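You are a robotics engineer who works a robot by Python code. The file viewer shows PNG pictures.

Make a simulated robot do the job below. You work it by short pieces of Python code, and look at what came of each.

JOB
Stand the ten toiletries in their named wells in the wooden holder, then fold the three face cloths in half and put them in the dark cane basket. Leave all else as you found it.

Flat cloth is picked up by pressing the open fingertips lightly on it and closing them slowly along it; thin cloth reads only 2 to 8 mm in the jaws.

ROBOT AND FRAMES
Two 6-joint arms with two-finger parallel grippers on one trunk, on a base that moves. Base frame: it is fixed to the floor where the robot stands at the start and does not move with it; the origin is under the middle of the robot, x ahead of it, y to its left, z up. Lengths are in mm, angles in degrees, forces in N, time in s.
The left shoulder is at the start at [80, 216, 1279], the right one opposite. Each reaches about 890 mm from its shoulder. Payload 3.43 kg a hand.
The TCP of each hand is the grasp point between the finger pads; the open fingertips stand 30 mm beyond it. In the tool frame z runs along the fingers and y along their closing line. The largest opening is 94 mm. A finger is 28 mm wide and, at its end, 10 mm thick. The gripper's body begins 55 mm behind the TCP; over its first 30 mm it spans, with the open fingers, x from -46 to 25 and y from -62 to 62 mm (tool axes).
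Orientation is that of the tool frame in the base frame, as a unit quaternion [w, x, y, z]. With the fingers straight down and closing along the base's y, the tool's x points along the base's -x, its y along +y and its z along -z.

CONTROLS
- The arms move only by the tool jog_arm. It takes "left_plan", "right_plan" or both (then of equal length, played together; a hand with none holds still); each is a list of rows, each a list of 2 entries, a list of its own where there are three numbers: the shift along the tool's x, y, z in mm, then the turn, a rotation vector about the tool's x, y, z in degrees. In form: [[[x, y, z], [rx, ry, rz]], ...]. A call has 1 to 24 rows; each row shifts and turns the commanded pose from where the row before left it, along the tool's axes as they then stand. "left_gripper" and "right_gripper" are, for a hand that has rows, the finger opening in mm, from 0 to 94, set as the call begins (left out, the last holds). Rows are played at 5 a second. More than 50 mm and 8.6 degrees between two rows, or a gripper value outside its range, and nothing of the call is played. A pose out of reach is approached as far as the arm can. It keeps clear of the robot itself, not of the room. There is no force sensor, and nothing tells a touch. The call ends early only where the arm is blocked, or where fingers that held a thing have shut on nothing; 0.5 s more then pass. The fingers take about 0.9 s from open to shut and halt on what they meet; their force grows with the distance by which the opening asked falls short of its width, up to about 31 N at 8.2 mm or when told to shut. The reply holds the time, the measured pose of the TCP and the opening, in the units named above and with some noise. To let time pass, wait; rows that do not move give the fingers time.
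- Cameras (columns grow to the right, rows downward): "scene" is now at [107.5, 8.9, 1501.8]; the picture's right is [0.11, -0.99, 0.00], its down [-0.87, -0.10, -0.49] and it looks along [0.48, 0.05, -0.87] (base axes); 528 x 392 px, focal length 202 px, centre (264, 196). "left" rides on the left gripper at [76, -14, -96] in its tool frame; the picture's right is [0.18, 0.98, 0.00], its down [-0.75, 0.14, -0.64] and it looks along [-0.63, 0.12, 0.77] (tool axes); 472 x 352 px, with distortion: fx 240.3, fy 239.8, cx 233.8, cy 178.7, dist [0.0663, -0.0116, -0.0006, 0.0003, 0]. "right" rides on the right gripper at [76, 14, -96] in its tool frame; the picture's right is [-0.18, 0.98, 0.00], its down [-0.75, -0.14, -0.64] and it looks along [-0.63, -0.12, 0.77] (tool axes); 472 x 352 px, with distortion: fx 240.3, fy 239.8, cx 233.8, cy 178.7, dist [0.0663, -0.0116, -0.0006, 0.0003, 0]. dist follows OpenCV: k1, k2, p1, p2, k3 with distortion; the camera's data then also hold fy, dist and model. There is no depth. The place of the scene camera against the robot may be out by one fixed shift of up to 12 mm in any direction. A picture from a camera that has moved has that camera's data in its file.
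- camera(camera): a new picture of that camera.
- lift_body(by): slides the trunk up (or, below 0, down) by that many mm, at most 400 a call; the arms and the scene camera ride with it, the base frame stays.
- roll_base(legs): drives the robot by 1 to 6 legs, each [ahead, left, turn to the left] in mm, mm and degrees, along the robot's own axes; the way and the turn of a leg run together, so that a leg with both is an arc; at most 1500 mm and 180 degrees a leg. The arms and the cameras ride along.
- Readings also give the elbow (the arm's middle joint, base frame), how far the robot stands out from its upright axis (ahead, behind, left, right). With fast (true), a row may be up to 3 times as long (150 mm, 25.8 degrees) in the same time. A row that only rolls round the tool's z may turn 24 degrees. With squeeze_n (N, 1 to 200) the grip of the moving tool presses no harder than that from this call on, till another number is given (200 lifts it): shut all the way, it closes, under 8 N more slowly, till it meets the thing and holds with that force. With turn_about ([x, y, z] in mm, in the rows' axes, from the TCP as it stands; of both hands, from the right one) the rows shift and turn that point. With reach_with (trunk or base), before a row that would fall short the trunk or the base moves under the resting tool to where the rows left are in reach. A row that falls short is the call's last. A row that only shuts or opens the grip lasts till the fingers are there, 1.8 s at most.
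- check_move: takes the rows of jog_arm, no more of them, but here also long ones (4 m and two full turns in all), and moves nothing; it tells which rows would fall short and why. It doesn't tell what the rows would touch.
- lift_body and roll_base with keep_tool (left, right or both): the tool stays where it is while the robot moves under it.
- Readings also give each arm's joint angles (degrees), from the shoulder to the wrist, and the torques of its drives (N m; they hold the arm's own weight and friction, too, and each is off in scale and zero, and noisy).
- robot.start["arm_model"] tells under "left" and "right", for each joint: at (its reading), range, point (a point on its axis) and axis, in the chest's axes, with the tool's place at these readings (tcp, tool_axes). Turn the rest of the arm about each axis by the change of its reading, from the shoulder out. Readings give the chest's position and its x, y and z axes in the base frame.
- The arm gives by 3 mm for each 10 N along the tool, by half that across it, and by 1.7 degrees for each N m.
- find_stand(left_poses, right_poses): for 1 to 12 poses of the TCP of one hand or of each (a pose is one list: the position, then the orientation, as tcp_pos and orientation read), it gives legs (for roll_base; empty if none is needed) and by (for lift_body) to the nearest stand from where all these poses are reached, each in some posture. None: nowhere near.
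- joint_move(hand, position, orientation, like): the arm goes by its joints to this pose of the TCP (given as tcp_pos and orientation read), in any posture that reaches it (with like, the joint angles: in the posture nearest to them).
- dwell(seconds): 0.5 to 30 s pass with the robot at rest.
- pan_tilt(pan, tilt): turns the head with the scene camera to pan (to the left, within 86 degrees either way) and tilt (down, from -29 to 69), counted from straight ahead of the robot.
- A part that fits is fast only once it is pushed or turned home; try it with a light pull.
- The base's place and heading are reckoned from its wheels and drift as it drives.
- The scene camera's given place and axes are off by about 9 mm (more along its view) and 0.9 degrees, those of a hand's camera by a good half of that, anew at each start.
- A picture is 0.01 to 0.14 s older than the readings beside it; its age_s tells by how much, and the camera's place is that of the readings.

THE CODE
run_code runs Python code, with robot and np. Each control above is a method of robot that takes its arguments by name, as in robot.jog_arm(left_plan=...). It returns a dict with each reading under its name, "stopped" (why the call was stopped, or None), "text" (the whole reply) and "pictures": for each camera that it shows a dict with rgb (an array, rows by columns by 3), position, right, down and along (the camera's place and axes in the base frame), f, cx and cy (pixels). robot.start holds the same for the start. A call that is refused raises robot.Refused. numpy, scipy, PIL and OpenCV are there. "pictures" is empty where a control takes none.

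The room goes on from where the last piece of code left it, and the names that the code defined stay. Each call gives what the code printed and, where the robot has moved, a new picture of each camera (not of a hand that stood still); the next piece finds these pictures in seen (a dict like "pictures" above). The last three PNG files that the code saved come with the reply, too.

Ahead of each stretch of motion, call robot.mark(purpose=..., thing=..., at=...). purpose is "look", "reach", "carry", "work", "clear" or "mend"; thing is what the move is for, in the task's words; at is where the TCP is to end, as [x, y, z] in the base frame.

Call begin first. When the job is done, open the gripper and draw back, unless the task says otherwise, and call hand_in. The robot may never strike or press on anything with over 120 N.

Request:
begin()

```text
The code runs in /workdir/runs/start0.
time: 0.0
left_tcp_pos: [387.1, 365.2, 782.6]
left_orientation: [0.0, 0.0, 1.0, 0.0]
left_gripper_width: 94.1
left_joint angles: [26.0, -1.1, 0.0, 110.8, 0.0, -109.7, -26.0]
left_joint torques: [0.04, 7.43, -0.12, 6.61, 0.02, -0.01, -0.02]
left_elbow: [107.0, 229.0, 916.0]
right_tcp_pos: [387.4, -43.2, 810.0]
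right_orientation: [0.0, 0.0, 1.0, 0.0]
right_gripper_width: 94.1
right_joint angles: [-29.3, 1.7, 0.0, 112.7, 0.0, -114.4, 29.3]
right_joint torques: [-0.03, 10.55, -0.16, 6.48, 0.03, 0.05, 0.01]
right_elbow: [122.0, -192.0, 918.0]
trunk travel left (down, up): [-610.0, 230.0]
robot x, y, heading: [2.1, -2.0, 0.1]
stands out: [440.0, 330.0, 430.0, 310.0]
chest position: [0.2, 0.1, 1278.7]
chest axes: [[1.0, 0.0, -0.0002], [0.0, 1.0, -0.0001], [0.0002, 0.0001, 1.0]]
head pan, tilt: [6.5, 60.9]
at 0 s; pictures: scene, right, left
```

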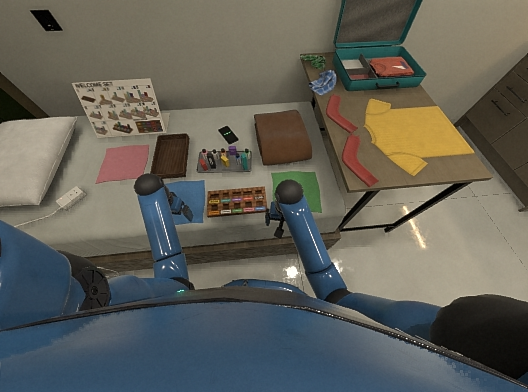

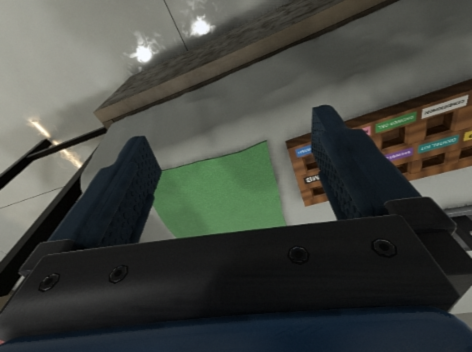

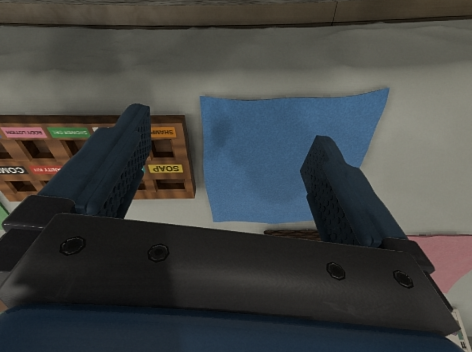

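```python
from PIL import Image
import cv2, json
print(robot.start.keys())
print(robot.start['arm_model'])
for k,v in robot.start['pictures'].items():
    print(k,{a:b for a,b in v.items() if a!='rgb'})
im=robot.start['pictures']['scene']['rgb']
def crop(im,x0,y0,x1,y1,s,name):
    c=cv2.resize(np.ascontiguousarray(im[y0:y1,x0:x1]),None,fx=s,fy=s,interpolation=cv2.INTER_CUBIC)
    Image.fromarray(c).save(name)
crop(im,60,60,340,250,4,'a.png')
crop(im,180,130,290,230,9,'b.png')
```

```text
dict_keys(['stopped', 'text', 'time', 'left_tcp_pos', 'left_orientation', 'left_gripper_width', 'left_joint angles', 'left_joint torques', 'left_elbow', 'right_tcp_pos', 'right_orientation', 'right_gripper_width', 'right_joint angles', 'right_joint torques', 'right_elbow', 'trunk travel left (down, up)', 'robot x, y, heading', 'stands out', 'chest position', 'chest axes', 'head pan, tilt', 'pictures', 'arm_model'])
{'left': {'at': [25.97, -1.11, 0.0, 110.77, 0.0, -109.67, -25.97], 'range': [[-107.0, 107.0], [-66.0, 124.0], [0.0, 0.0], [2.0, 147.0], [-164.0, 164.0], [-115.0, 115.0], [-172.0, 172.0]], 'point': [[79.8, 215.6, 102.1], [79.8, 215.6, 0.2], [77.9, 214.6, -108.5], [106.8, 228.7, -362.8], [204.1, 276.1, -363.5], [386.8, 365.1, -290.8], [386.8, 365.1, -360.8]], 'axis': [[-0.0002, -0.0001, 1.0], [0.438, -0.899, 0.0], [0.0, 0.0, 0.0], [0.438, -0.899, 0.0], [-0.8465, -0.4124, -0.3367], [0.438, -0.899, 0.0], [-0.0001, -0.0001, 1.0]], 'slides': [False, False, False, False, False, False, False], 'tcp': [386.9, 365.2, -495.8], 'tool_axes': [[-1.0, -0.0002, -0.0001], [-0.0002, 1.0, 0.0001], [0.0001, 0.0001, -1.0]]}, 'right': {'at': [-29.29, 1.72, 0.0, 112.7, 0.0, -114.41, 29.28], 'range': [[-107.0, 107.0], [-66.0, 124.0], [0.0, 0.0], [2.0, 147.0], [-164.0, 164.0], [-115.0, 115.0], [-172.0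, 172.0]], 'point': [[79.8, -215.7, 102.1], [79.8, -215.7, 0.2], [82.7, -214.1, -108.5], [121.6, -192.3, -360.9], [215.6, -139.5, -352.6], [387.1, -43.3, -263.3], [387.1, -43.3, -333.3]], 'axis': [[0.0002, 0.0001, -1.0], [0.4893, -0.8721, 0.0], [0.0, 0.0, 0.0], [0.4893, -0.8721, 0.0], [0.7941, 0.4455, 0.4135], [0.4893, -0.8721, 0.0], [0.0003, 0.0001, -1.0]], 'slides': [False, False, False, False, False, False, False], 'tcp': [387.2, -43.3, -468.3], 'tool_axes': [[-1.0, -0.0003, -0.0003], [-0.0003, 1.0, 0.0001], [0.0003, 0.0001, -1.0]]}}
scene {'position': array([ 107.5,    8.9, 1501.8]), 'right': array([ 0.1125, -0.9937,  0.    ]), 'down': array([-0.868 , -0.0983, -0.4867]), 'along': array([ 0.4837,  0.0547, -0.8735]), 'f': 201.7, 'cx': 264.0, 'cy': 196.0, 'age_s': 0.038}
right {'position': array([311.2, -29.7, 906.9]), 'right': array([ 1.839e-01,  9.830e-01, -8.000e-04]), 'down': array([ 0.7536, -0.1404,  0.6422]), 'along': array([ 0.6311, -0.1187, -0.7665]), 'f': 240.3, 'cx': 233.8, 'cy': 178.7, 'fy': 239.8, 'dist': array([ 0.0663, -0.0116, -0.0006,  0.0003,  0.    ]), 'model': 'radial', 'age_s': 0.026}
left {'position': array([309.9, 350.7, 878.8]), 'right': array([-1.843e-01,  9.829e-01, -9.000e-04]), 'down': array([0.7537, 0.1419, 0.6417]), 'along': array([ 0.6309,  0.1176, -0.767 ]), 'f': 240.3, 'cx': 233.8, 'cy': 178.7, 'fy': 239.8, 'dist': array([ 0.0663, -0.0116, -0.0006,  0.0003,  0.    ]), 'model': 'radial', 'age_s': 0.023}
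at 0 s; pictures: a.png, b.png
```

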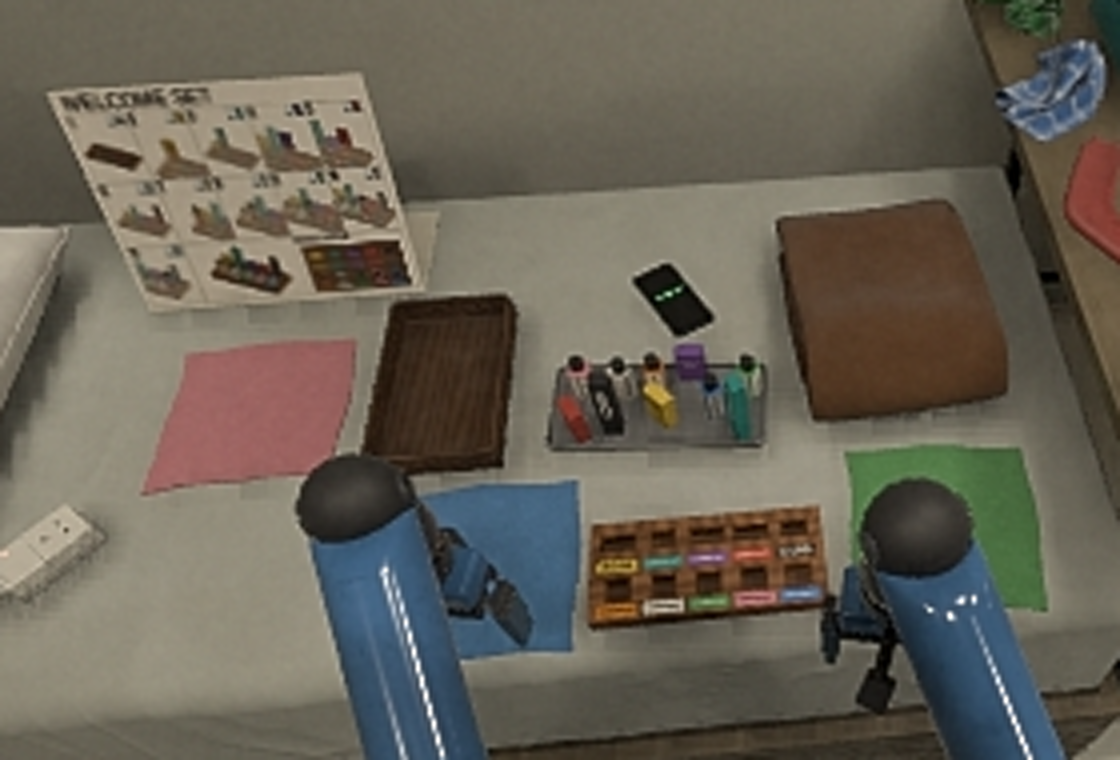

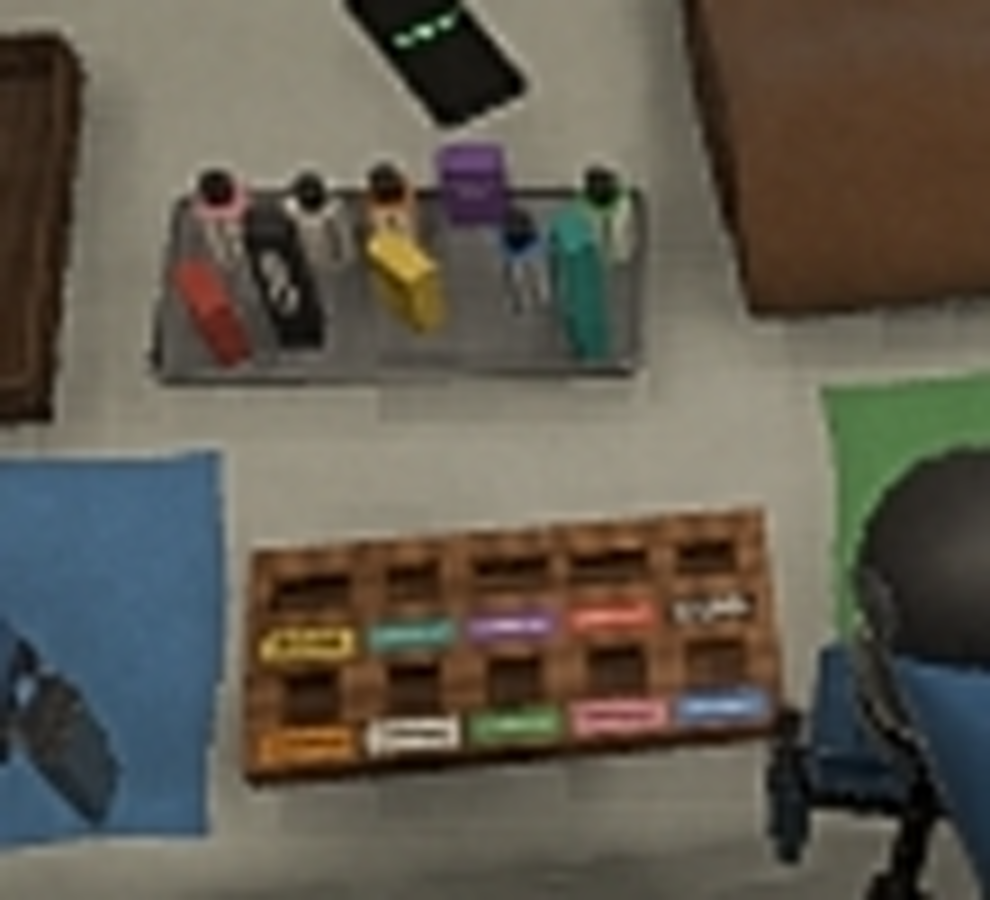

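```python
from scipy.spatial.transform import Rotation as Rot
def avg(cam,n=6):
    ps=[robot.camera(camera=cam)['pictures'][cam] for i in range(n)]
    p=dict(ps[-1]); p['rgb']=np.mean([q['rgb'].astype(float) for q in ps],0).round().astype(np.uint8)
    for k in ['position','right','down','along']:
        p[k]=np.mean([q[k] for q in ps],0)
    return p
def K(p): return np.array([[p['f'],0,p['cx']],[0,p.get('fy',p['f']),p['cy']],[0,0,1.]])
def Rm(p): return np.array([p['right'],p['down'],p['along']]).T
def ray(p,u,v):
    d=p.get('dist',None)
    x=cv2.undistortPoints(np.array([[[u,v]]],float),K(p),None if d is None else np.array(d))[0,0]
    r=Rm(p)@np.array([x[0],x[1],1.]); return r/np.linalg.norm(r)
def onz(p,u,v,z):
    r=ray(p,u,v); o=np.array(p['position']); return o+r*(z-o[2])/r[2]
def proj(p,P):
    P=np.atleast_2d(np.array(P,float)); c=(P-p['position'])@Rm(p)
    d=p.get('dist',np.zeros(5))
    return cv2.projectPoints(c.reshape(-1,1,3),np.zeros(3),np.zeros(3),K(p),np.array(d,float))[0].reshape(-1,2)
def tri(obs):
    A=np.zeros((3,3));b=np.zeros(3)
    for p,u,v in obs:
        r=ray(p,u,v);M=np.eye(3)-np.outer(r,r);A+=M;b+=M@p['position']
    X=np.linalg.solve(A,b)
    return X,[np.round(proj(p,X)[0]-[u,v],1) for p,u,v in obs]
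def zoom(p,x0,y0,x1,y1,s,name,grid=10,gam=1.0,pts=None):
    im=p['rgb'] if isinstance(p,dict) else p
    c=cv2.resize(np.ascontiguousarray(im[y0:y1,x0:x1]),None,fx=s,fy=s,interpolation=cv2.INTER_CUBIC)
    if gam!=1: c=(255*(c/255.)**gam).astype(np.uint8)
    if grid:
        for x in range((x0//grid+1)*grid,x1,grid):
            X=int((x-x0+.5)*s); cv2.line(c,(X,0),(X,8),(255,255,0),1); cv2.putText(c,str(x),(X-12,20),0,0.38,(255,255,0),1)
        for y in range((y0//grid+1)*grid,y1,grid):
            Y=int((y-y0+.5)*s); cv2.line(c,(0,Y),(8,Y),(255,255,0),1); cv2.putText(c,str(y),(10,Y+4),0,0.38,(255,255,0),1)
    if pts is not None:
        for u,v in pts: cv2.drawMarker(c,(int((u-x0+.5)*s),int((v-y0+.5)*s)),(0,255,255),cv2.MARKER_CROSS,9,1)
    Image.fromarray(c).save(name)
np.set_printoptions(precision=1,suppress=True,linewidth=160)
S0=avg('scene',8);L0=avg('left',4);R0=avg('right',4)
zoom(S0,180,130,290,230,10,'a.png',gam=.8)
zoom(L0,0,70,236,240,5,'b.png',gam=.7)
zoom(R0,250,70,472,240,5,'c.png',gam=.7)
print(robot.camera(camera='scene')['text'])
```

```text
taken
at 0 s; pictures: a.png, b.png, c.png
```

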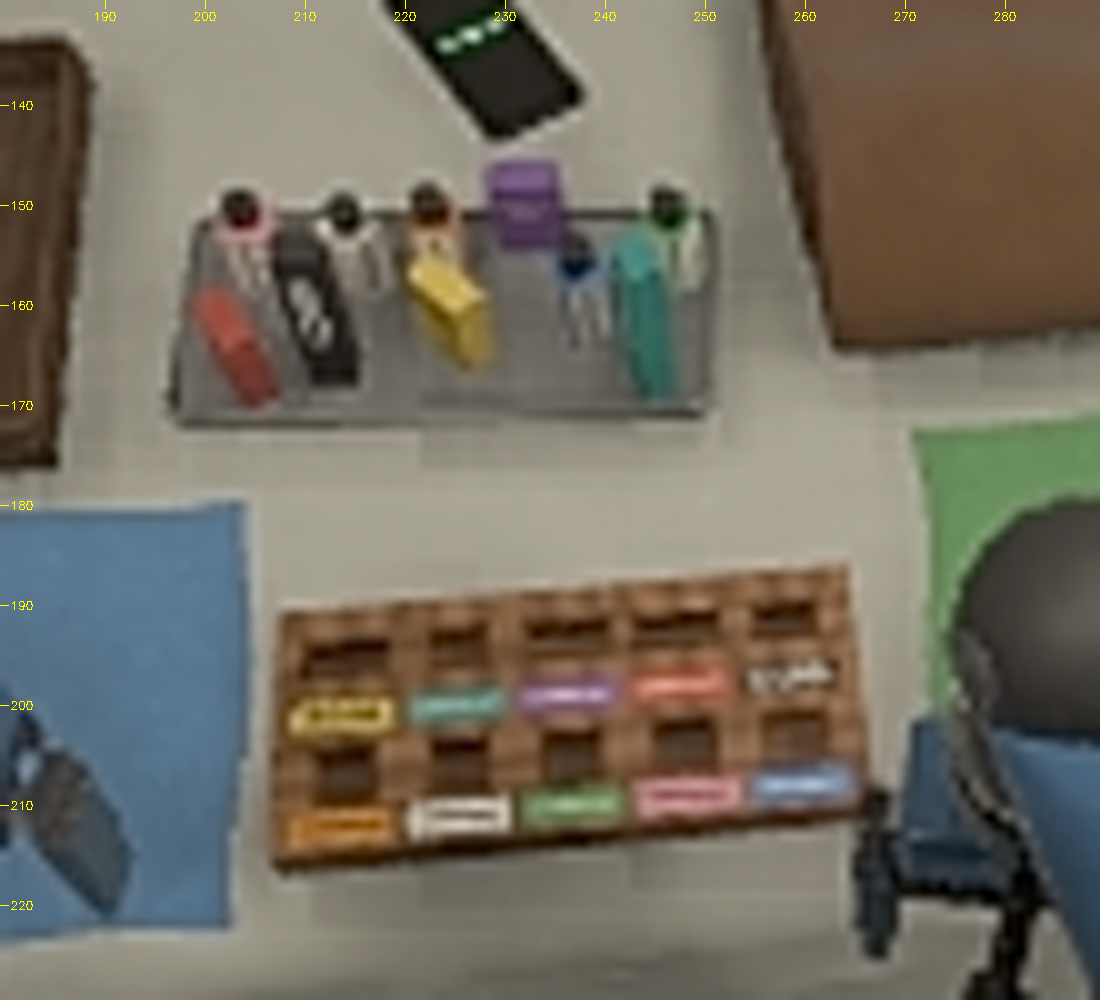

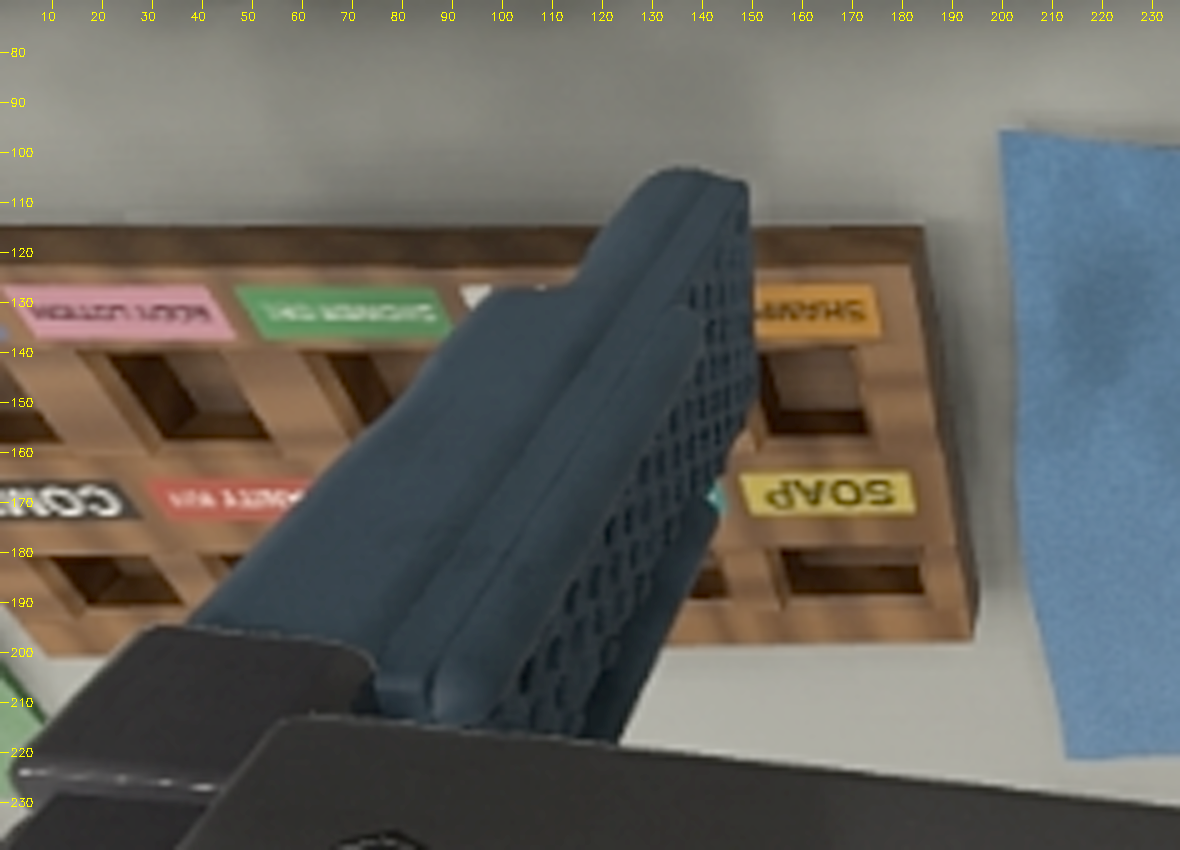

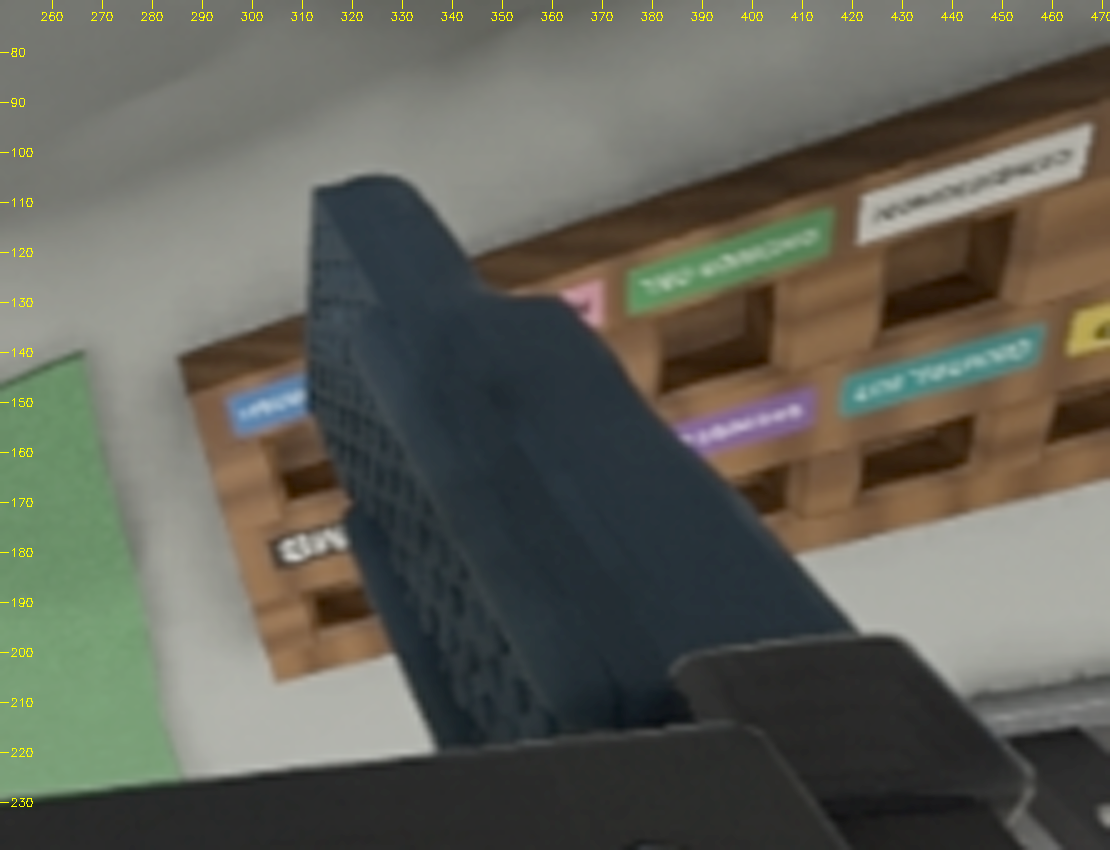

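```python
print('NL',tri([(L0,181.5,122.5),(S0,207,215)]))
print('FL',tri([(L0,193.7,197.5),(S0,207.7,190.7)]))
print('FR',tri([(L0,9,200.7),(R0,304.5,206),(S0,264.3,186)]))
print('FR',tri([(L0,9,200.7),(R0,304.5,206)]))
print('gel',tri([(L0,46.5,127),(R0,375,124)]),tri([(L0,53,137.5),(R0,375.5,132.5)]), tri([(L0,88,127),(R0,416,111.2)]))
print('blue FR',tri([(L0,213,221),(S0,203.8,179.7)]),tri([(L0,199.7,95.7),(S0,202.5,222)]))
print('NL bottom',tri([(L0,184,115),(S0,207.5,217)]))
zoom(S0,60,70,200,190,8,'a.png',gam=.8)
zoom(S0,60,60,340,250,4,'b.png',gam=.8)
```

```text
NL (array([452.9, 316.7, 627.3]), [array([0.8, 5.7]), array([0.2, 1.3])])
FL (array([586.6, 344.2, 616.1]), [array([3.4, 6.2]), array([1.3, 1.8])])
FR (array([662.5,  53. , 593.9]), [array([4., 3.]), array([7.7, 0.6]), array([3.2, 1.6])])
FR (array([666.7,  40.8, 585.9]), [array([-0. ,  0.3]), array([-0. , -0.2])])
gel (array([510.8, 138.1, 585.8]), [array([0. , 0.8]), array([-0.1, -0.7])]) (array([525.8, 141.6, 585.7]), [array([-0. ,  0.6]), array([-0. , -0.5])]) (array([501.9, 188.6, 584. ]), [array([-0. ,  1.2]), array([-0.1, -1.1])])
blue FR (array([661.6, 385.9, 596.3]), [array([4.5, 5.9]), array([1.9, 1.8])]) (array([420.1, 332.8, 619.6]), [array([-0.1,  5. ]), array([-0.1,  1.1])])
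NL bottom (array([449.1, 317. , 614. ]), [array([0.5, 5. ]), array([0.1, 1.2])])
at 0 s; pictures: a.png, b.png
```

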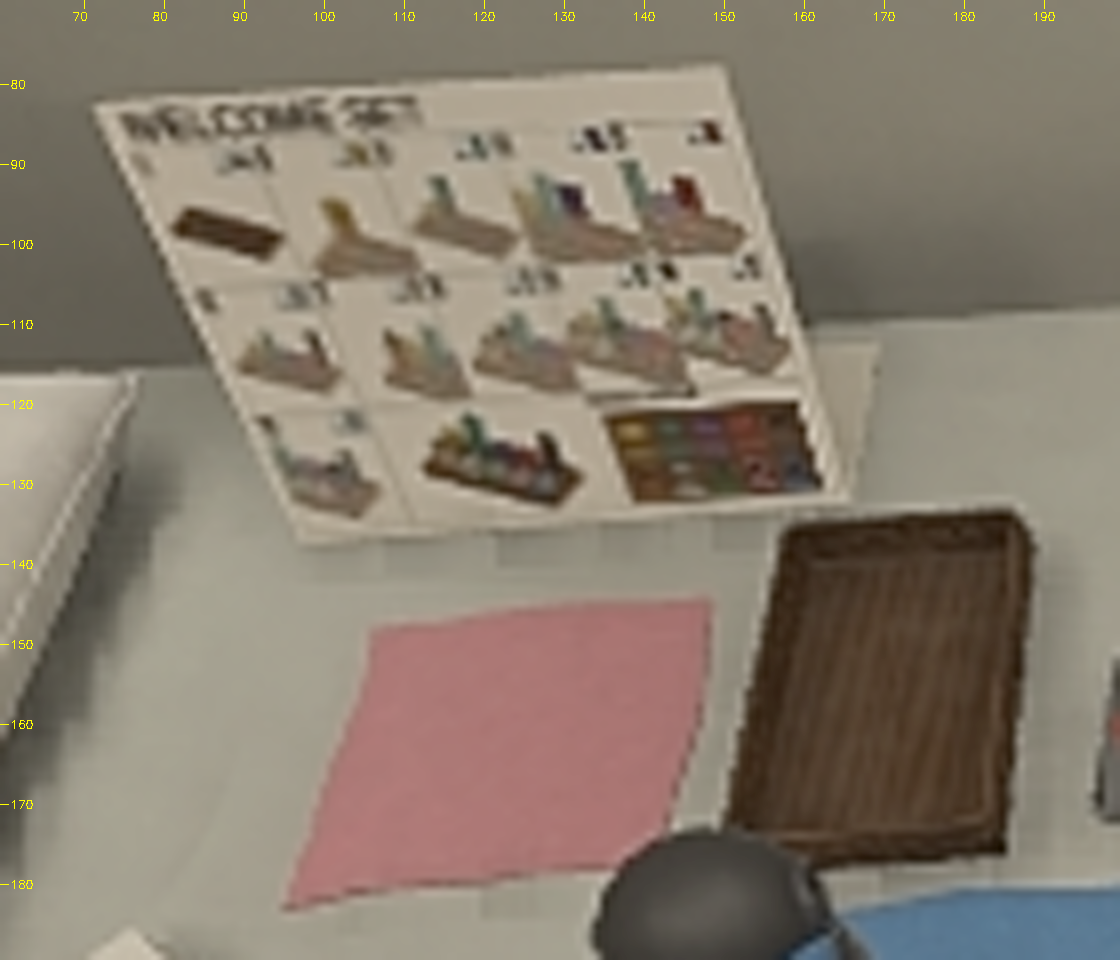

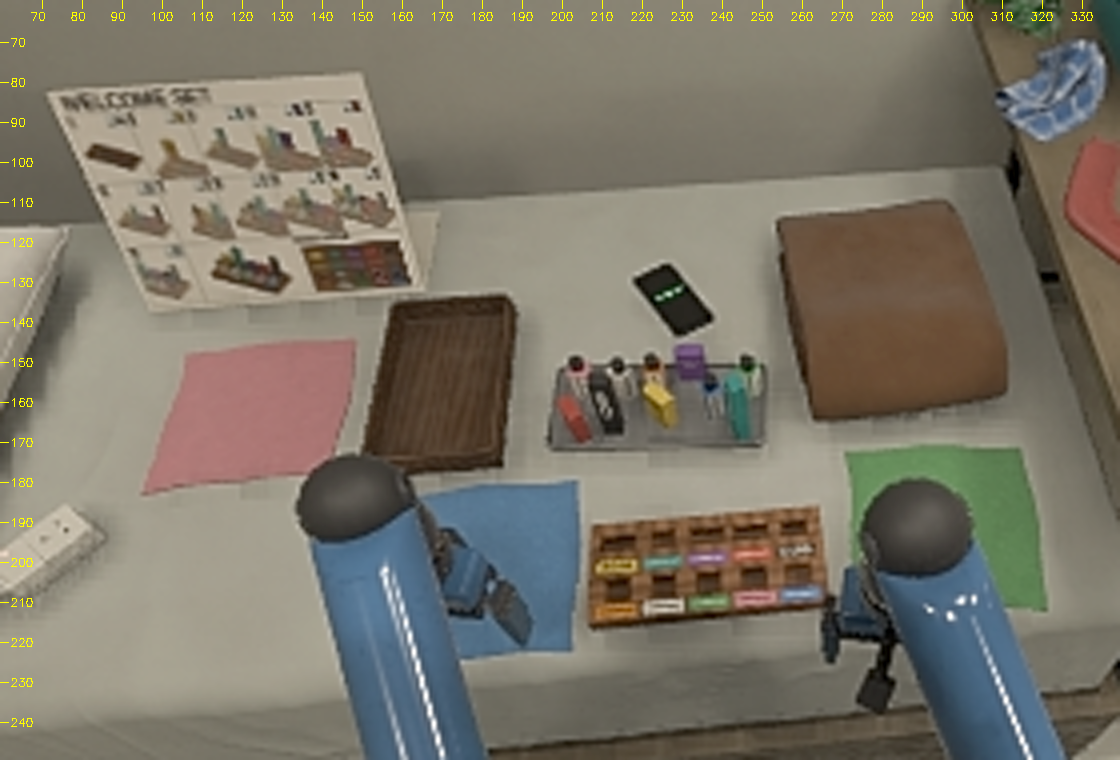

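```python
from scipy.optimize import least_squares
def ortho(p,z,x0,x1,y0,y1,s=1.,name=None,grid=50,gam=1.,pts=None):
    # image: up=+x, left=+y
    xs=np.arange(x1,x0,-1/s); ys=np.arange(y1,y0,-1/s)
    Y,X=np.meshgrid(ys,xs); P=np.stack([X,Y,np.full_like(X,z)],-1).reshape(-1,3)
    c=(P-p['position'])@Rm(p); x=c[:,0]/c[:,2]; y=c[:,1]/c[:,2]
    d=p.get('dist',np.zeros(5)); r2=x*x+y*y; f=1+d[0]*r2+d[1]*r2*r2
    xd=x*f+2*d[2]*x*y+d[3]*(r2+2*x*x); yd=y*f+d[2]*(r2+2*y*y)+2*d[3]*x*y
    u=p['f']*xd+p['cx']; v=p.get('fy',p['f'])*yd+p['cy']
    bad=(c[:,2]<=0)|(r2>3.5); u[bad]=-99
    im=cv2.remap(p['rgb'],u.reshape(X.shape).astype(np.float32),v.reshape(X.shape).astype(np.float32),cv2.INTER_CUBIC)
    if gam!=1: im=(255*(im/255.)**gam).astype(np.uint8)
    if name:
        o=im.copy()
        for gx in range(int(np.ceil(x0/grid))*grid,int(x1),grid):
            r=int(round((x1-gx)*s)); cv2.putText(o,str(gx),(0,r+4),0,.4,(255,255,0),1)
            for gy in range(int(np.ceil(y0/grid))*grid,int(y1),grid):
                cc=int(round((y1-gy)*s)); cv2.drawMarker(o,(cc,r),(255,255,0),cv2.MARKER_CROSS,5,1)
        for gy in range(int(np.ceil(y0/grid))*grid,int(y1),grid):
            cc=int(round((y1-gy)*s)); cv2.putText(o,str(gy),(cc-12,12),0,.4,(255,255,0),1)
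        if pts is not None:
            for q in pts: cv2.drawMarker(o,(int(round((y1-q[1])*s)),int(round((x1-q[0])*s))),(0,255,255),cv2.MARKER_TILTED_CROSS,9,1)
        Image.fromarray(o).save(name)
    return im
for z in [585]:
    print(onz(L0,181.5,122.5,z),onz(S0,207,215,z))
    print(onz(L0,193.7,197.5,z),onz(S0,207.7,190.7,z))
    print(onz(L0,9,200.7,z),onz(R0,304.5,206,z),onz(S0,264.3,186,z))
    print(onz(R0,287,148.5,z),onz(S0,266.5,209.5,z))
for z in [555,560,565,570]: print(z,onz(L0,184,115,z),onz(R0,285.3,141,z))
ortho(S0,562,100,1300,-500,1300,.65,'a.png',100,.8)
ortho(L0,562,300,750,50,750,1.5,'b.png',50,.8)
ortho(R0,562,300,750,-400,300,1.5,'c.png',50,.8)
```

```text
[468.7 309.7 585. ] [476.6 334.3 585. ]
[605.3 336.4 585. ] [613.6 365.4 585. ]
[667.   40.3 585. ] [668.4  41.1 585. ] [676.2  71.6 585. ]
[530.5  14.2 585. ] [539.6  45.1 585. ]
555 [472.5 308.5 555. ] [535.4  16.1 555. ]
560 [470.  309.1 560. ] [532.2  15.5 560. ]
565 [467.5 309.8 565. ] [529.   14.8 565. ]
570 [465.  310.4 570. ] [525.8  14.2 570. ]
at 0 s; pictures: a.png, b.png, c.png
```

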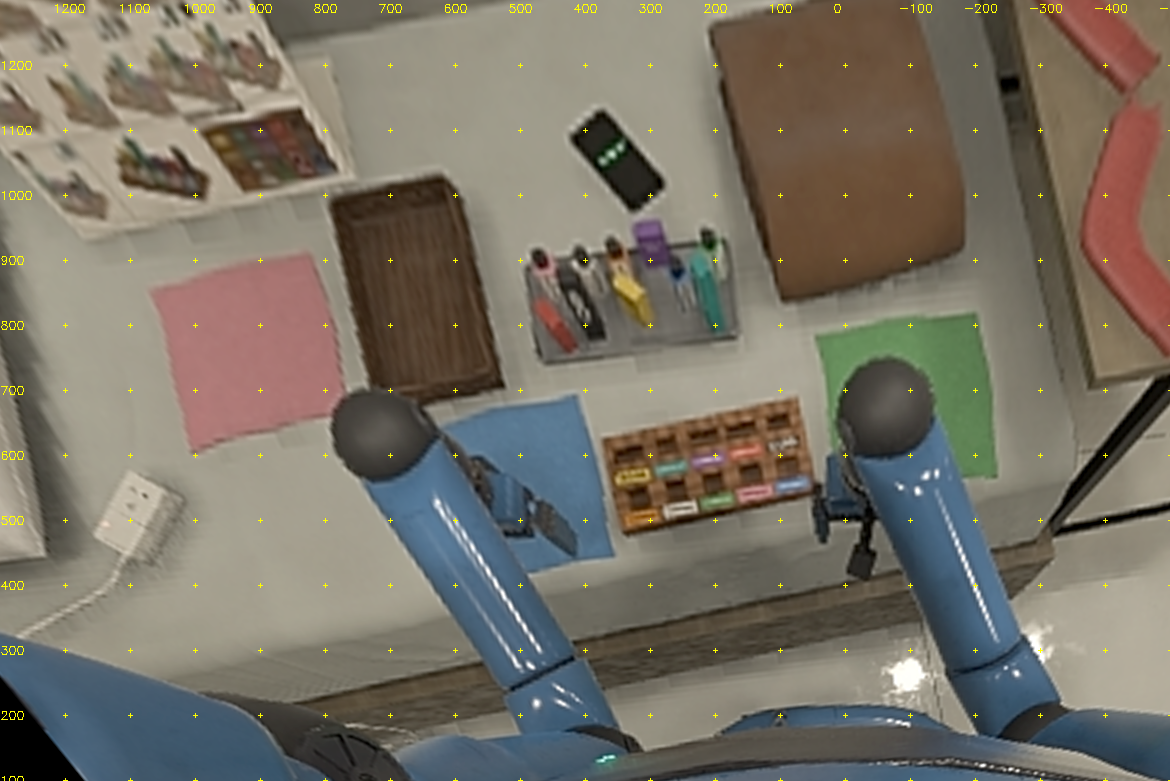

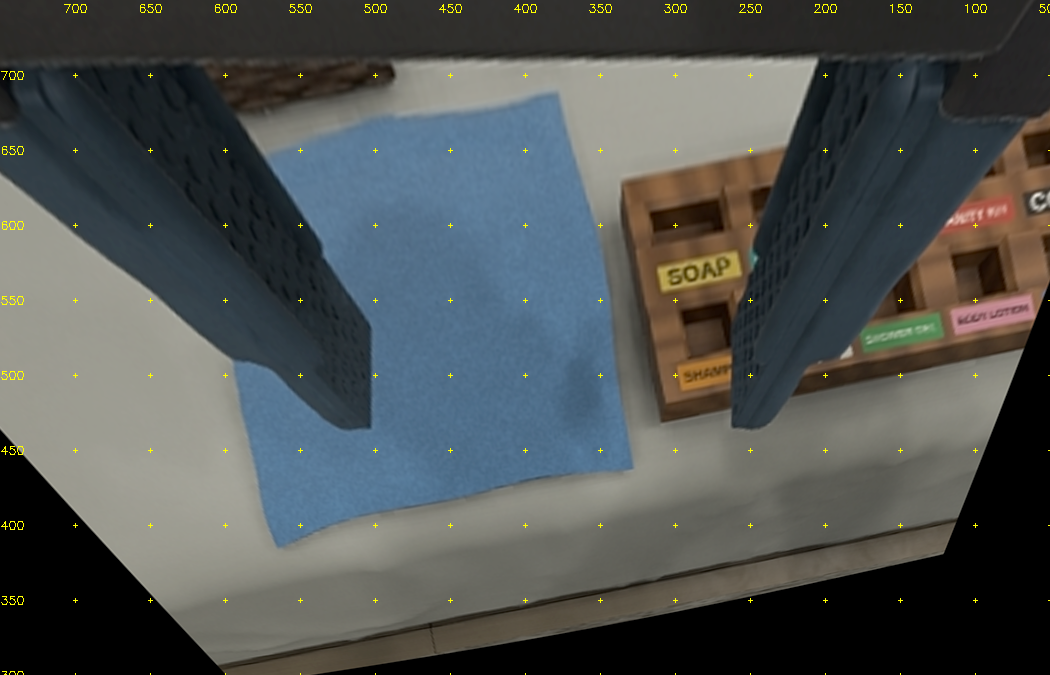

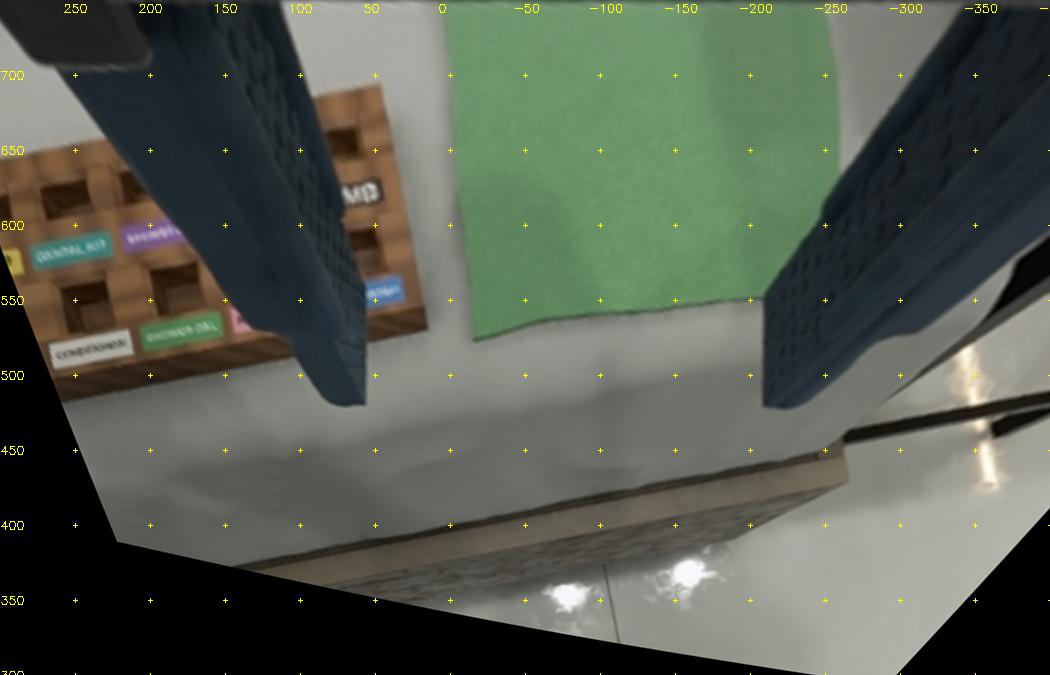

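```python
def q2R(q): return Rot.from_quat([q[1],q[2],q[3],q[0]]).as_matrix()
def R2q(R):
    q=Rot.from_matrix(R).as_quat(); return [float(q[3]),float(q[0]),float(q[1]),float(q[2])]
Rdown=np.diag([-1.,1,-1])
def Rz(a): return Rot.from_euler('z',a,degrees=True).as_matrix()
def Ry(a): return Rot.from_euler('y',a,degrees=True).as_matrix()
def Rx(a): return Rot.from_euler('x',a,degrees=True).as_matrix()
def ori(yaw,tilt=0,roll=0): # tilt>0: fingers point forward (along yaw)
    return Rz(yaw)@Ry(-tilt)@Rx(roll)@Rdown
def pose(p,R): return [float(x) for x in p]+R2q(R)
for tilt in [0,20,35]:
    r=robot.find_stand(left_poses=[pose([850,420,630],ori(12,tilt)),pose([500,270,630],ori(12,tilt))],right_poses=[pose([875,170,630],ori(12,tilt)),pose([550,50,630],ori(12,tilt))])
    print(tilt,r['text'])
    r=robot.find_stand(left_poses=[pose([850,420,630],ori(12,tilt)),pose([500,270,630],ori(12,tilt)),pose([875,170,630],ori(12,tilt)),pose([550,50,630],ori(12,tilt))])
    print(tilt,r['text'])
zoom(S0,170,220,370,320,5,'a.png',gam=.7)
```

```text
0 legs: None
by: None
0 legs: None
by: None
20 legs: None
by: None
20 legs: None
by: None
35 legs: None
by: None
35 legs: [[75.0, -75.0, 0.0], [0.0, 0.0, -15.0]]
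by: -300.0
at 0 s; pictures: scene, a.png
```

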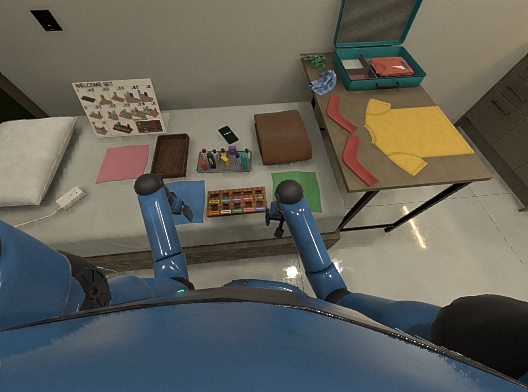

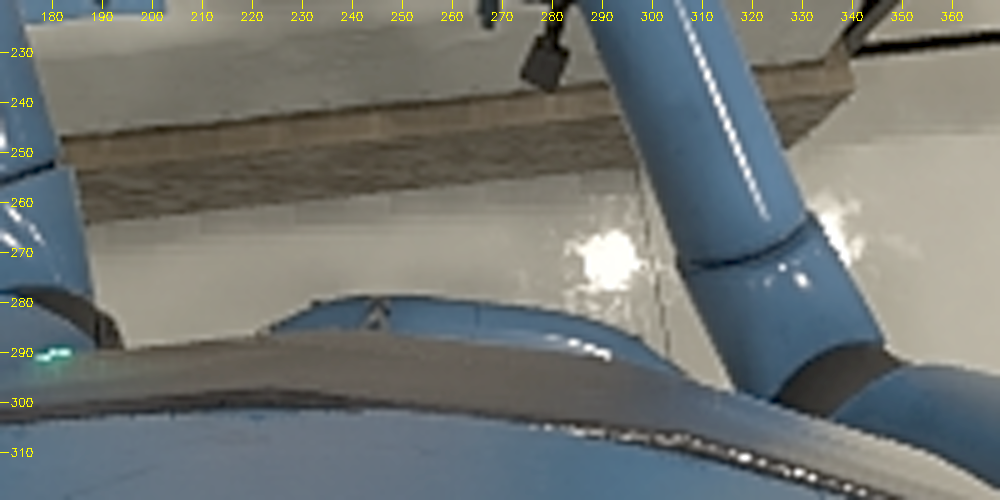

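```python
AM=robot.start['arm_model']
def fk(hand,q,full=False):
    m=AM[hand]; R=np.eye(3); t=np.zeros(3); pts=[]
    for i in range(7):
        a=np.array(m['axis'][i]); p=np.array(m['point'][i])
        pts.append(R@p+t)
        if np.linalg.norm(a)<.5: continue
        Ri=Rot.from_rotvec(a/np.linalg.norm(a)*np.radians(q[i]-m['at'][i])).as_matrix()
        t=R@(p-Ri@p)+t; R=R@Ri
    P=R@np.array(m['tcp'])+t; A=R@np.array(m['tool_axes']).T
    return (P,A,pts) if full else (P,A)
def ik(hand,P,A,chest,q0=None):
    # chest=(x,y,z,heading)
    Rc=Rz(chest[3]); Pc=Rc.T@(np.array(P,float)-chest[:3]); Ac=Rc.T@A
    m=AM[hand]; idx=[0,1,3,4,5,6]; rg=np.array(m['range'])[idx]
    q0=np.array(m['at'] if q0 is None else q0,float)
    def f(x):
        q=np.zeros(7);q[idx]=x; p,a=fk(hand,q)
        return np.r_[p-Pc,200*Rot.from_matrix(a@Ac.T).as_rotvec()]
    s=least_squares(f,np.clip(q0[idx],rg[:,0]+.1,rg[:,1]-.1),bounds=(rg[:,0],rg[:,1]))
    q=np.zeros(7);q[idx]=s.x
    return q,np.linalg.norm(s.fun)
for x in [700,760,800,830,850,880,900,930]:
    r=robot.find_stand(left_poses=[pose([x,300,640],ori(12,0))])
    print(x,r['text'].replace('\n',' '))
print(onz(S0,260,279,0),onz(S0,260,279,300),onz(S0,222,286,300),onz(S0,305,294,300),onz(S0,240,279,300),onz(S0,285,283,300))
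print(onz(S0,260,256.5,0),onz(S0,200,263,0))
print(tri([(R0,95,112),(S0,339.5,237)]))
```

```text
700 legs: [[75.0, 75.0, 0.0], [0.0, 0.0, -15.0]] by: -200.0
760 legs: [[75.0, 75.0, 0.0], [0.0, 0.0, -30.0]] by: -200.0
800 legs: [[75.0, 75.0, 0.0], [0.0, 0.0, -30.0]] by: -200.0
830 legs: [[75.0, 75.0, 0.0], [0.0, 0.0, -30.0]] by: -300.0
850 legs: [[75.0, 75.0, 0.0], [0.0, 0.0, -30.0]] by: -300.0
880 legs: [[75.0, 75.0, 0.0], [0.0, 0.0, -60.0]] by: -300.0
900 legs: None by: None
930 legs: None by: None
[281.3  56.4   0. ] [246.6  46.9 300. ] [187.9 248.8 300. ] [ 199.4 -202.3  300. ] [234.1 157.2 300. ] [241.7 -92.2 300. ]
[433.2  75.1   0. ] [339.2 498.3   0. ]
(array([ 491.4, -369. ,  408.2]), [array([1.3, 4. ]), array([-0.1,  1.5])])
at 0 s; pictures: scene
```

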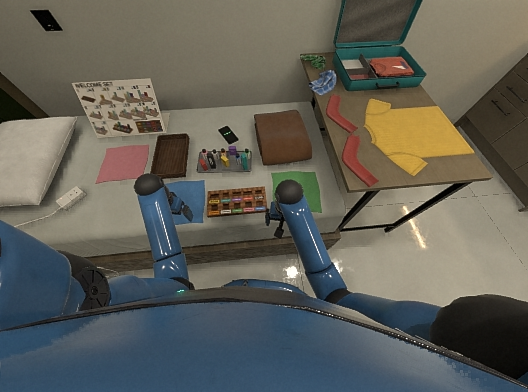

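```python
def corr(p,x):
    # x: shift in camera axes (mm), rotvec in camera axes (deg)
    R=Rm(p); q=dict(p); q['position']=p['position']+R@np.array(x[:3])
    R2=R@Rot.from_rotvec(np.radians(x[3:6])).as_matrix(); q['right'],q['down'],q['along']=R2.T
    return q
cp=[(onz(L0,181.5,122.5,585),207,215),(onz(L0,193.7,197.5,585),207.7,190.7),(onz(R0,304.5,206,585),264.3,186),(onz(R0,287,148.5,585),266.5,209.5),
    (onz(L0,213,221,563),203.8,179.7),(onz(L0,199.7,95.7,563),202.5,222),(onz(R0,267,140,563),273.5,210)][:6]
def f(x):
    c=corr(S0,x); return np.r_[np.concatenate([proj(c,P)[0]-[u,v] for P,u,v in cp])/.4,x[:3]/9,x[3:]/.6]
s=least_squares(f,np.zeros(6)); XS=s.x; print(XS,s.fun)
Sc=corr(S0,XS)
items={'lotion':((205.7,157.5),(203.4,150.3)),'cond':((216,157.5),(214,150.7)),'shampoo':((224.3,156),(222.3,149.7)),'mouth':((238.5,162.5),(237.1,155)),'gel':((247.3,157),(246.3,150)),
 'cap':((232.5,153.5),(231.7,147)),'vanity':((204.7,167.5),(201.7,161)),'comb':((212.8,167),(209.3,154.5)),'soap':((225.8,164),(224.2,157.7)),'dental':((245,167.3),(242.9,155))}
for k,(b,t) in items.items():
    B=onz(Sc,*b,565); 
    hs=np.arange(0,200.); e=[np.linalg.norm(proj(Sc,B+[0,0,h])[0]-t) for h in hs]
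    print(k,B,hs[np.argmin(e)],round(min(e),1),'u',round(B[0]*.98+B[1]*.199),'v',round(-B[0]*.199+B[1]*.98))
ortho(Sc,563,350,1150,-350,1150,.8,'a.png',100,.8)
```

```text
[  9.1   2.7 -12.7  -0.4   1.1   0.3] [-1.4 -0.  -0.3  0.3 -0.  -0.4  1.  -0.1  1.6 -0.2 -0.5  0.4  1.   0.3 -1.4 -0.7  1.8  0.5]
lotion [839.8 407.9 565. ] 62.0 0.3 u 904 v 233
cond [846.6 347.3 565. ] 59.0 0.1 u 899 v 172
shampoo [863.3 300.6 565. ] 56.0 0.5 u 906 v 123
mouth [824.4 208.5 565. ] 67.0 0.2 u 849 v 40
gel [870.9 162.9 565. ] 62.0 0.4 u 886 v -14
cap [887.7 255.3 565. ] 56.0 0.4 u 921 v 74
vanity [767.2 396.2 565. ] 60.0 0.4 u 831 v 236
comb [775.8 350.7 565. ] 107.0 0.7 u 830 v 189
soap [805.4 280.3 565. ] 57.0 0.1 u 845 v 114
dental [794.1 165.6 565. ] 109.0 0.7 u 811 v 4
at 0 s; pictures: a.png
```

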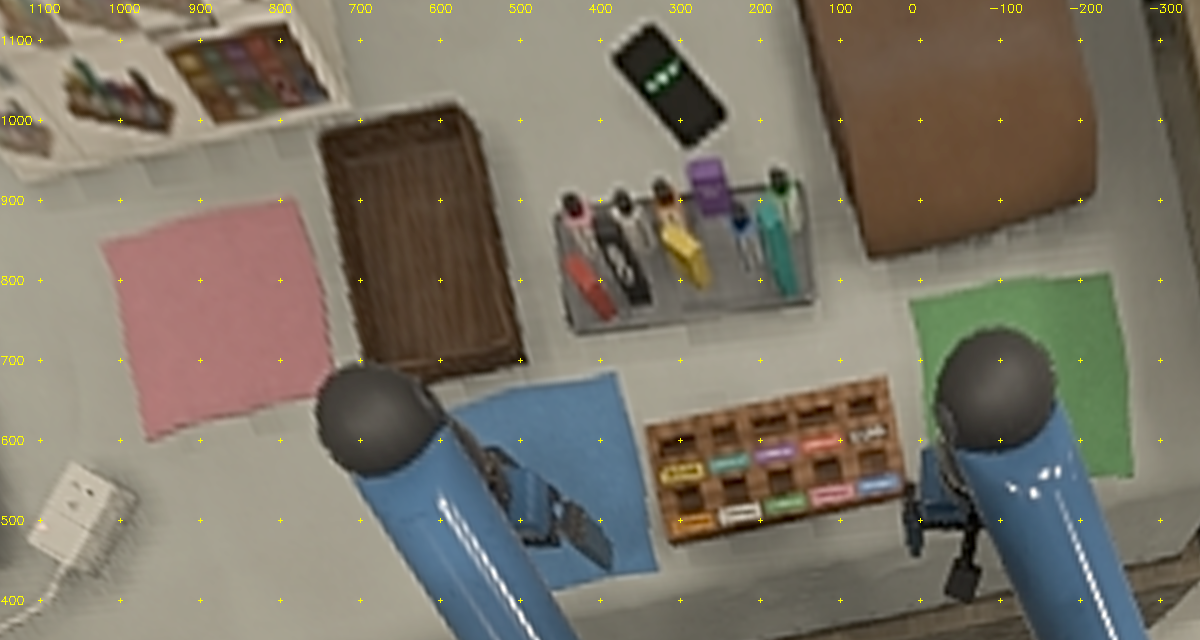

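```python
TH=11.8
def uv(u,v,z=0): return Rz(TH)@np.array([u,v,z],float)
def touv(P): return Rz(-TH)@np.array(P,float)
for u in [720,760,790,810,830,850,880]:
  for v0 in [-100,0]:
    r=robot.find_stand(left_poses=[pose(uv(u,v0+216,640),ori(TH,0))],right_poses=[pose(uv(u,v0-216,640),ori(TH,0))])
    print(u,v0,r['text'].replace('\n',' '))
print(tri([(R0,95,112),(Sc,339.5,237)]))
for z in [0,200,300]: print(z,[onz(Sc,u,v,z) for u,v in [(222,286),(240,279),(260,279.5),(285,283),(305,294)]])
print([touv(onz(Sc,u,v,0)) for u,v in [(260,256.5),(200,263)]])
print('desk',touv(onz(Sc,348,191,750)),touv(onz(Sc,301,55,750)))
# finger check
def toolcam(p,P,A): 
    return A.T@(p['position']-P),A.T@Rm(p)
st=robot.start
P=np.array(st['left_tcp_pos']);A=q2R(st['left_orientation'])
print(toolcam(L0,P,A))
pts=[P+A@np.array([x,y,z]) for x in [14,-14] for y in [-47,47] for z in [30,0,-55]]
zoom(L0,0,60,472,300,2.5,'a.png',20,.6,proj(L0,pts))
```

```text
720 -100 legs: [[75.0, 0.0, 0.0], [0.0, 0.0, 15.0]] by: -200.0
720 0 legs: [[75.0, 75.0, 0.0]] by: -200.0
760 -100 legs: None by: None
760 0 legs: [[75.0, 75.0, 0.0], [0.0, 0.0, 15.0]] by: -300.0
790 -100 legs: None by: None
790 0 legs: None by: None
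810 -100 legs: None by: None
810 0 legs: None by: None
830 -100 legs: None by: None
830 0 legs: None by: None
850 -100 legs: None by: None
850 0 legs: None by: None
880 -100 legs: None by: None
880 0 legs: None by: None
(array([ 527.9, -452.2,  282.1]), [array([0.2, 0.8]), array([0. , 0.3])])
0 [array([195.8, 276.5,   0. ]), array([252.4, 161. ,   0. ]), array([263.2,  22.1,   0. ]), array([ 258.2, -152.5,    0. ]), array([ 203.2, -290.7,    0. ])]
200 [array([183.1, 239.8, 200. ]), array([232.2, 139.6, 200. ]), array([241.6,  19. , 200. ]), array([ 237.3, -132.4,  200. ]), array([ 189.5, -252.4,  200. ])]
300 [array([176.8, 221.4, 300. ]), array([222.1, 128.8, 300. ]), array([230.8,  17.5, 300. ]), array([ 226.8, -122.4,  300. ]), array([ 182.7, -233.2,  300. ])]
[array([418.3, -47.4,   0. ]), array([417.3, 386.7,   0. ])]
desk [ 499.7 -446.3  750. ] [1605.8 -454.2  750. ]
(array([ 77.2, -14.5, -96.2]), array([[ 0.2, -0.8, -0.6],
       [ 1. ,  0.1,  0.1],
       [ 0. , -0.6,  0.8]]))
at 0 s; pictures: scene, a.png
```

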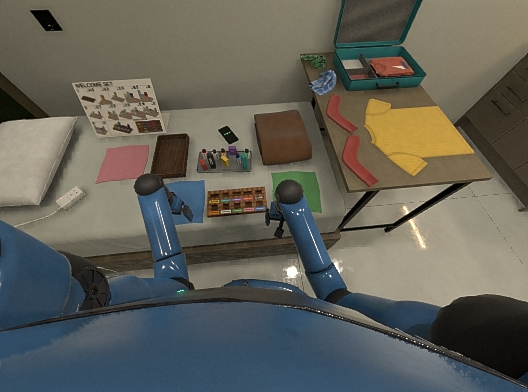

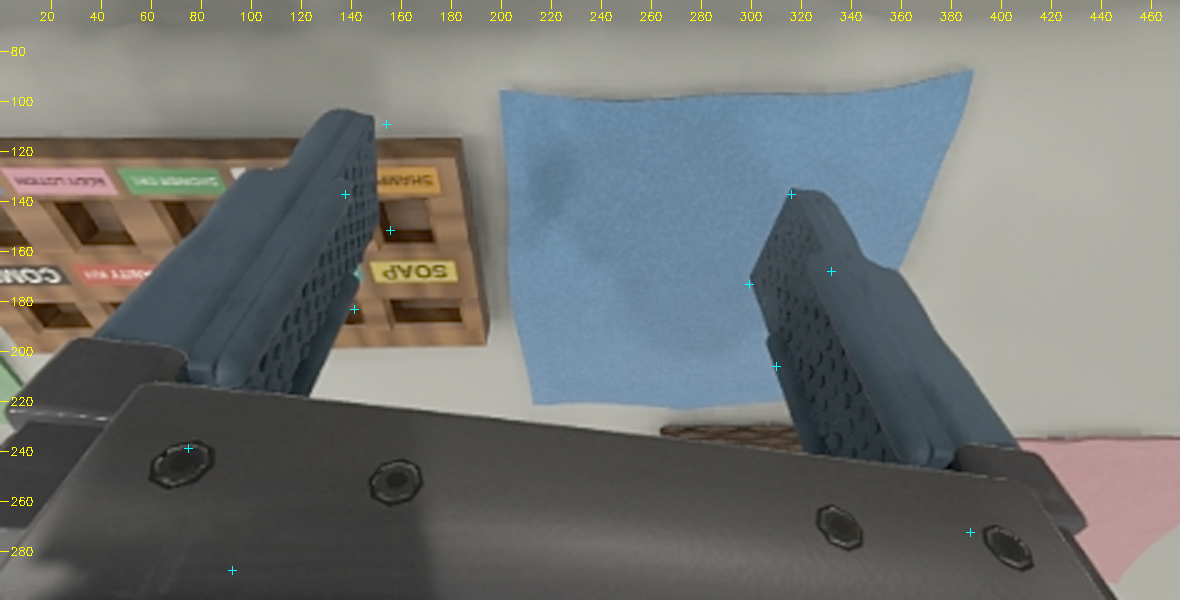

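```python
robot.mark(purpose='reach',thing='toiletries on the tray',at=[452,380,783])
r=robot.roll_base(legs=[[141,-69,11.7]])
print(r['text']); last=r
```

```text
time: 5.7
left_tcp_pos: [440.7, 379.8, 782.6]
left_orientation: [0.0, -0.087, 0.996, 0.0]
left_gripper_width: 94.1
left_joint angles: [26.0, -1.1, 0.0, 110.8, 0.0, -109.7, -26.0]
left_joint torques: [0.2, 7.32, -0.27, 6.62, 0.0, -0.02, -0.03]
left_elbow: [189.0, 197.0, 916.0]
right_tcp_pos: [512.1, -22.3, 810.1]
right_orientation: [0.0, -0.087, 0.996, 0.0]
right_gripper_width: 94.1
right_joint angles: [-29.3, 1.7, 0.0, 112.7, 0.0, -114.4, 29.3]
right_joint torques: [-0.09, 10.57, -0.11, 6.56, 0.04, 0.07, 0.0]
right_elbow: [276.0, -215.0, 918.0]
trunk travel left (down, up): [-610.0, 230.0]
robot x, y, heading: [124.7, -48.0, 10.0]
stands out: [440.0, 410.0, 430.0, 340.0]
chest position: [123.2, -47.1, 1278.7]
chest axes: [[0.9847, 0.174, -0.0001], [-0.174, 0.9847, -0.0001], [0.0001, 0.0001, 1.0]]
head pan, tilt: [6.5, 60.9]
stopped in leg 1: the robot was blocked (the scanner: something stands in the base's way); the commanded pose is now the measured one
at 6 s; pictures: scene, right, left
```

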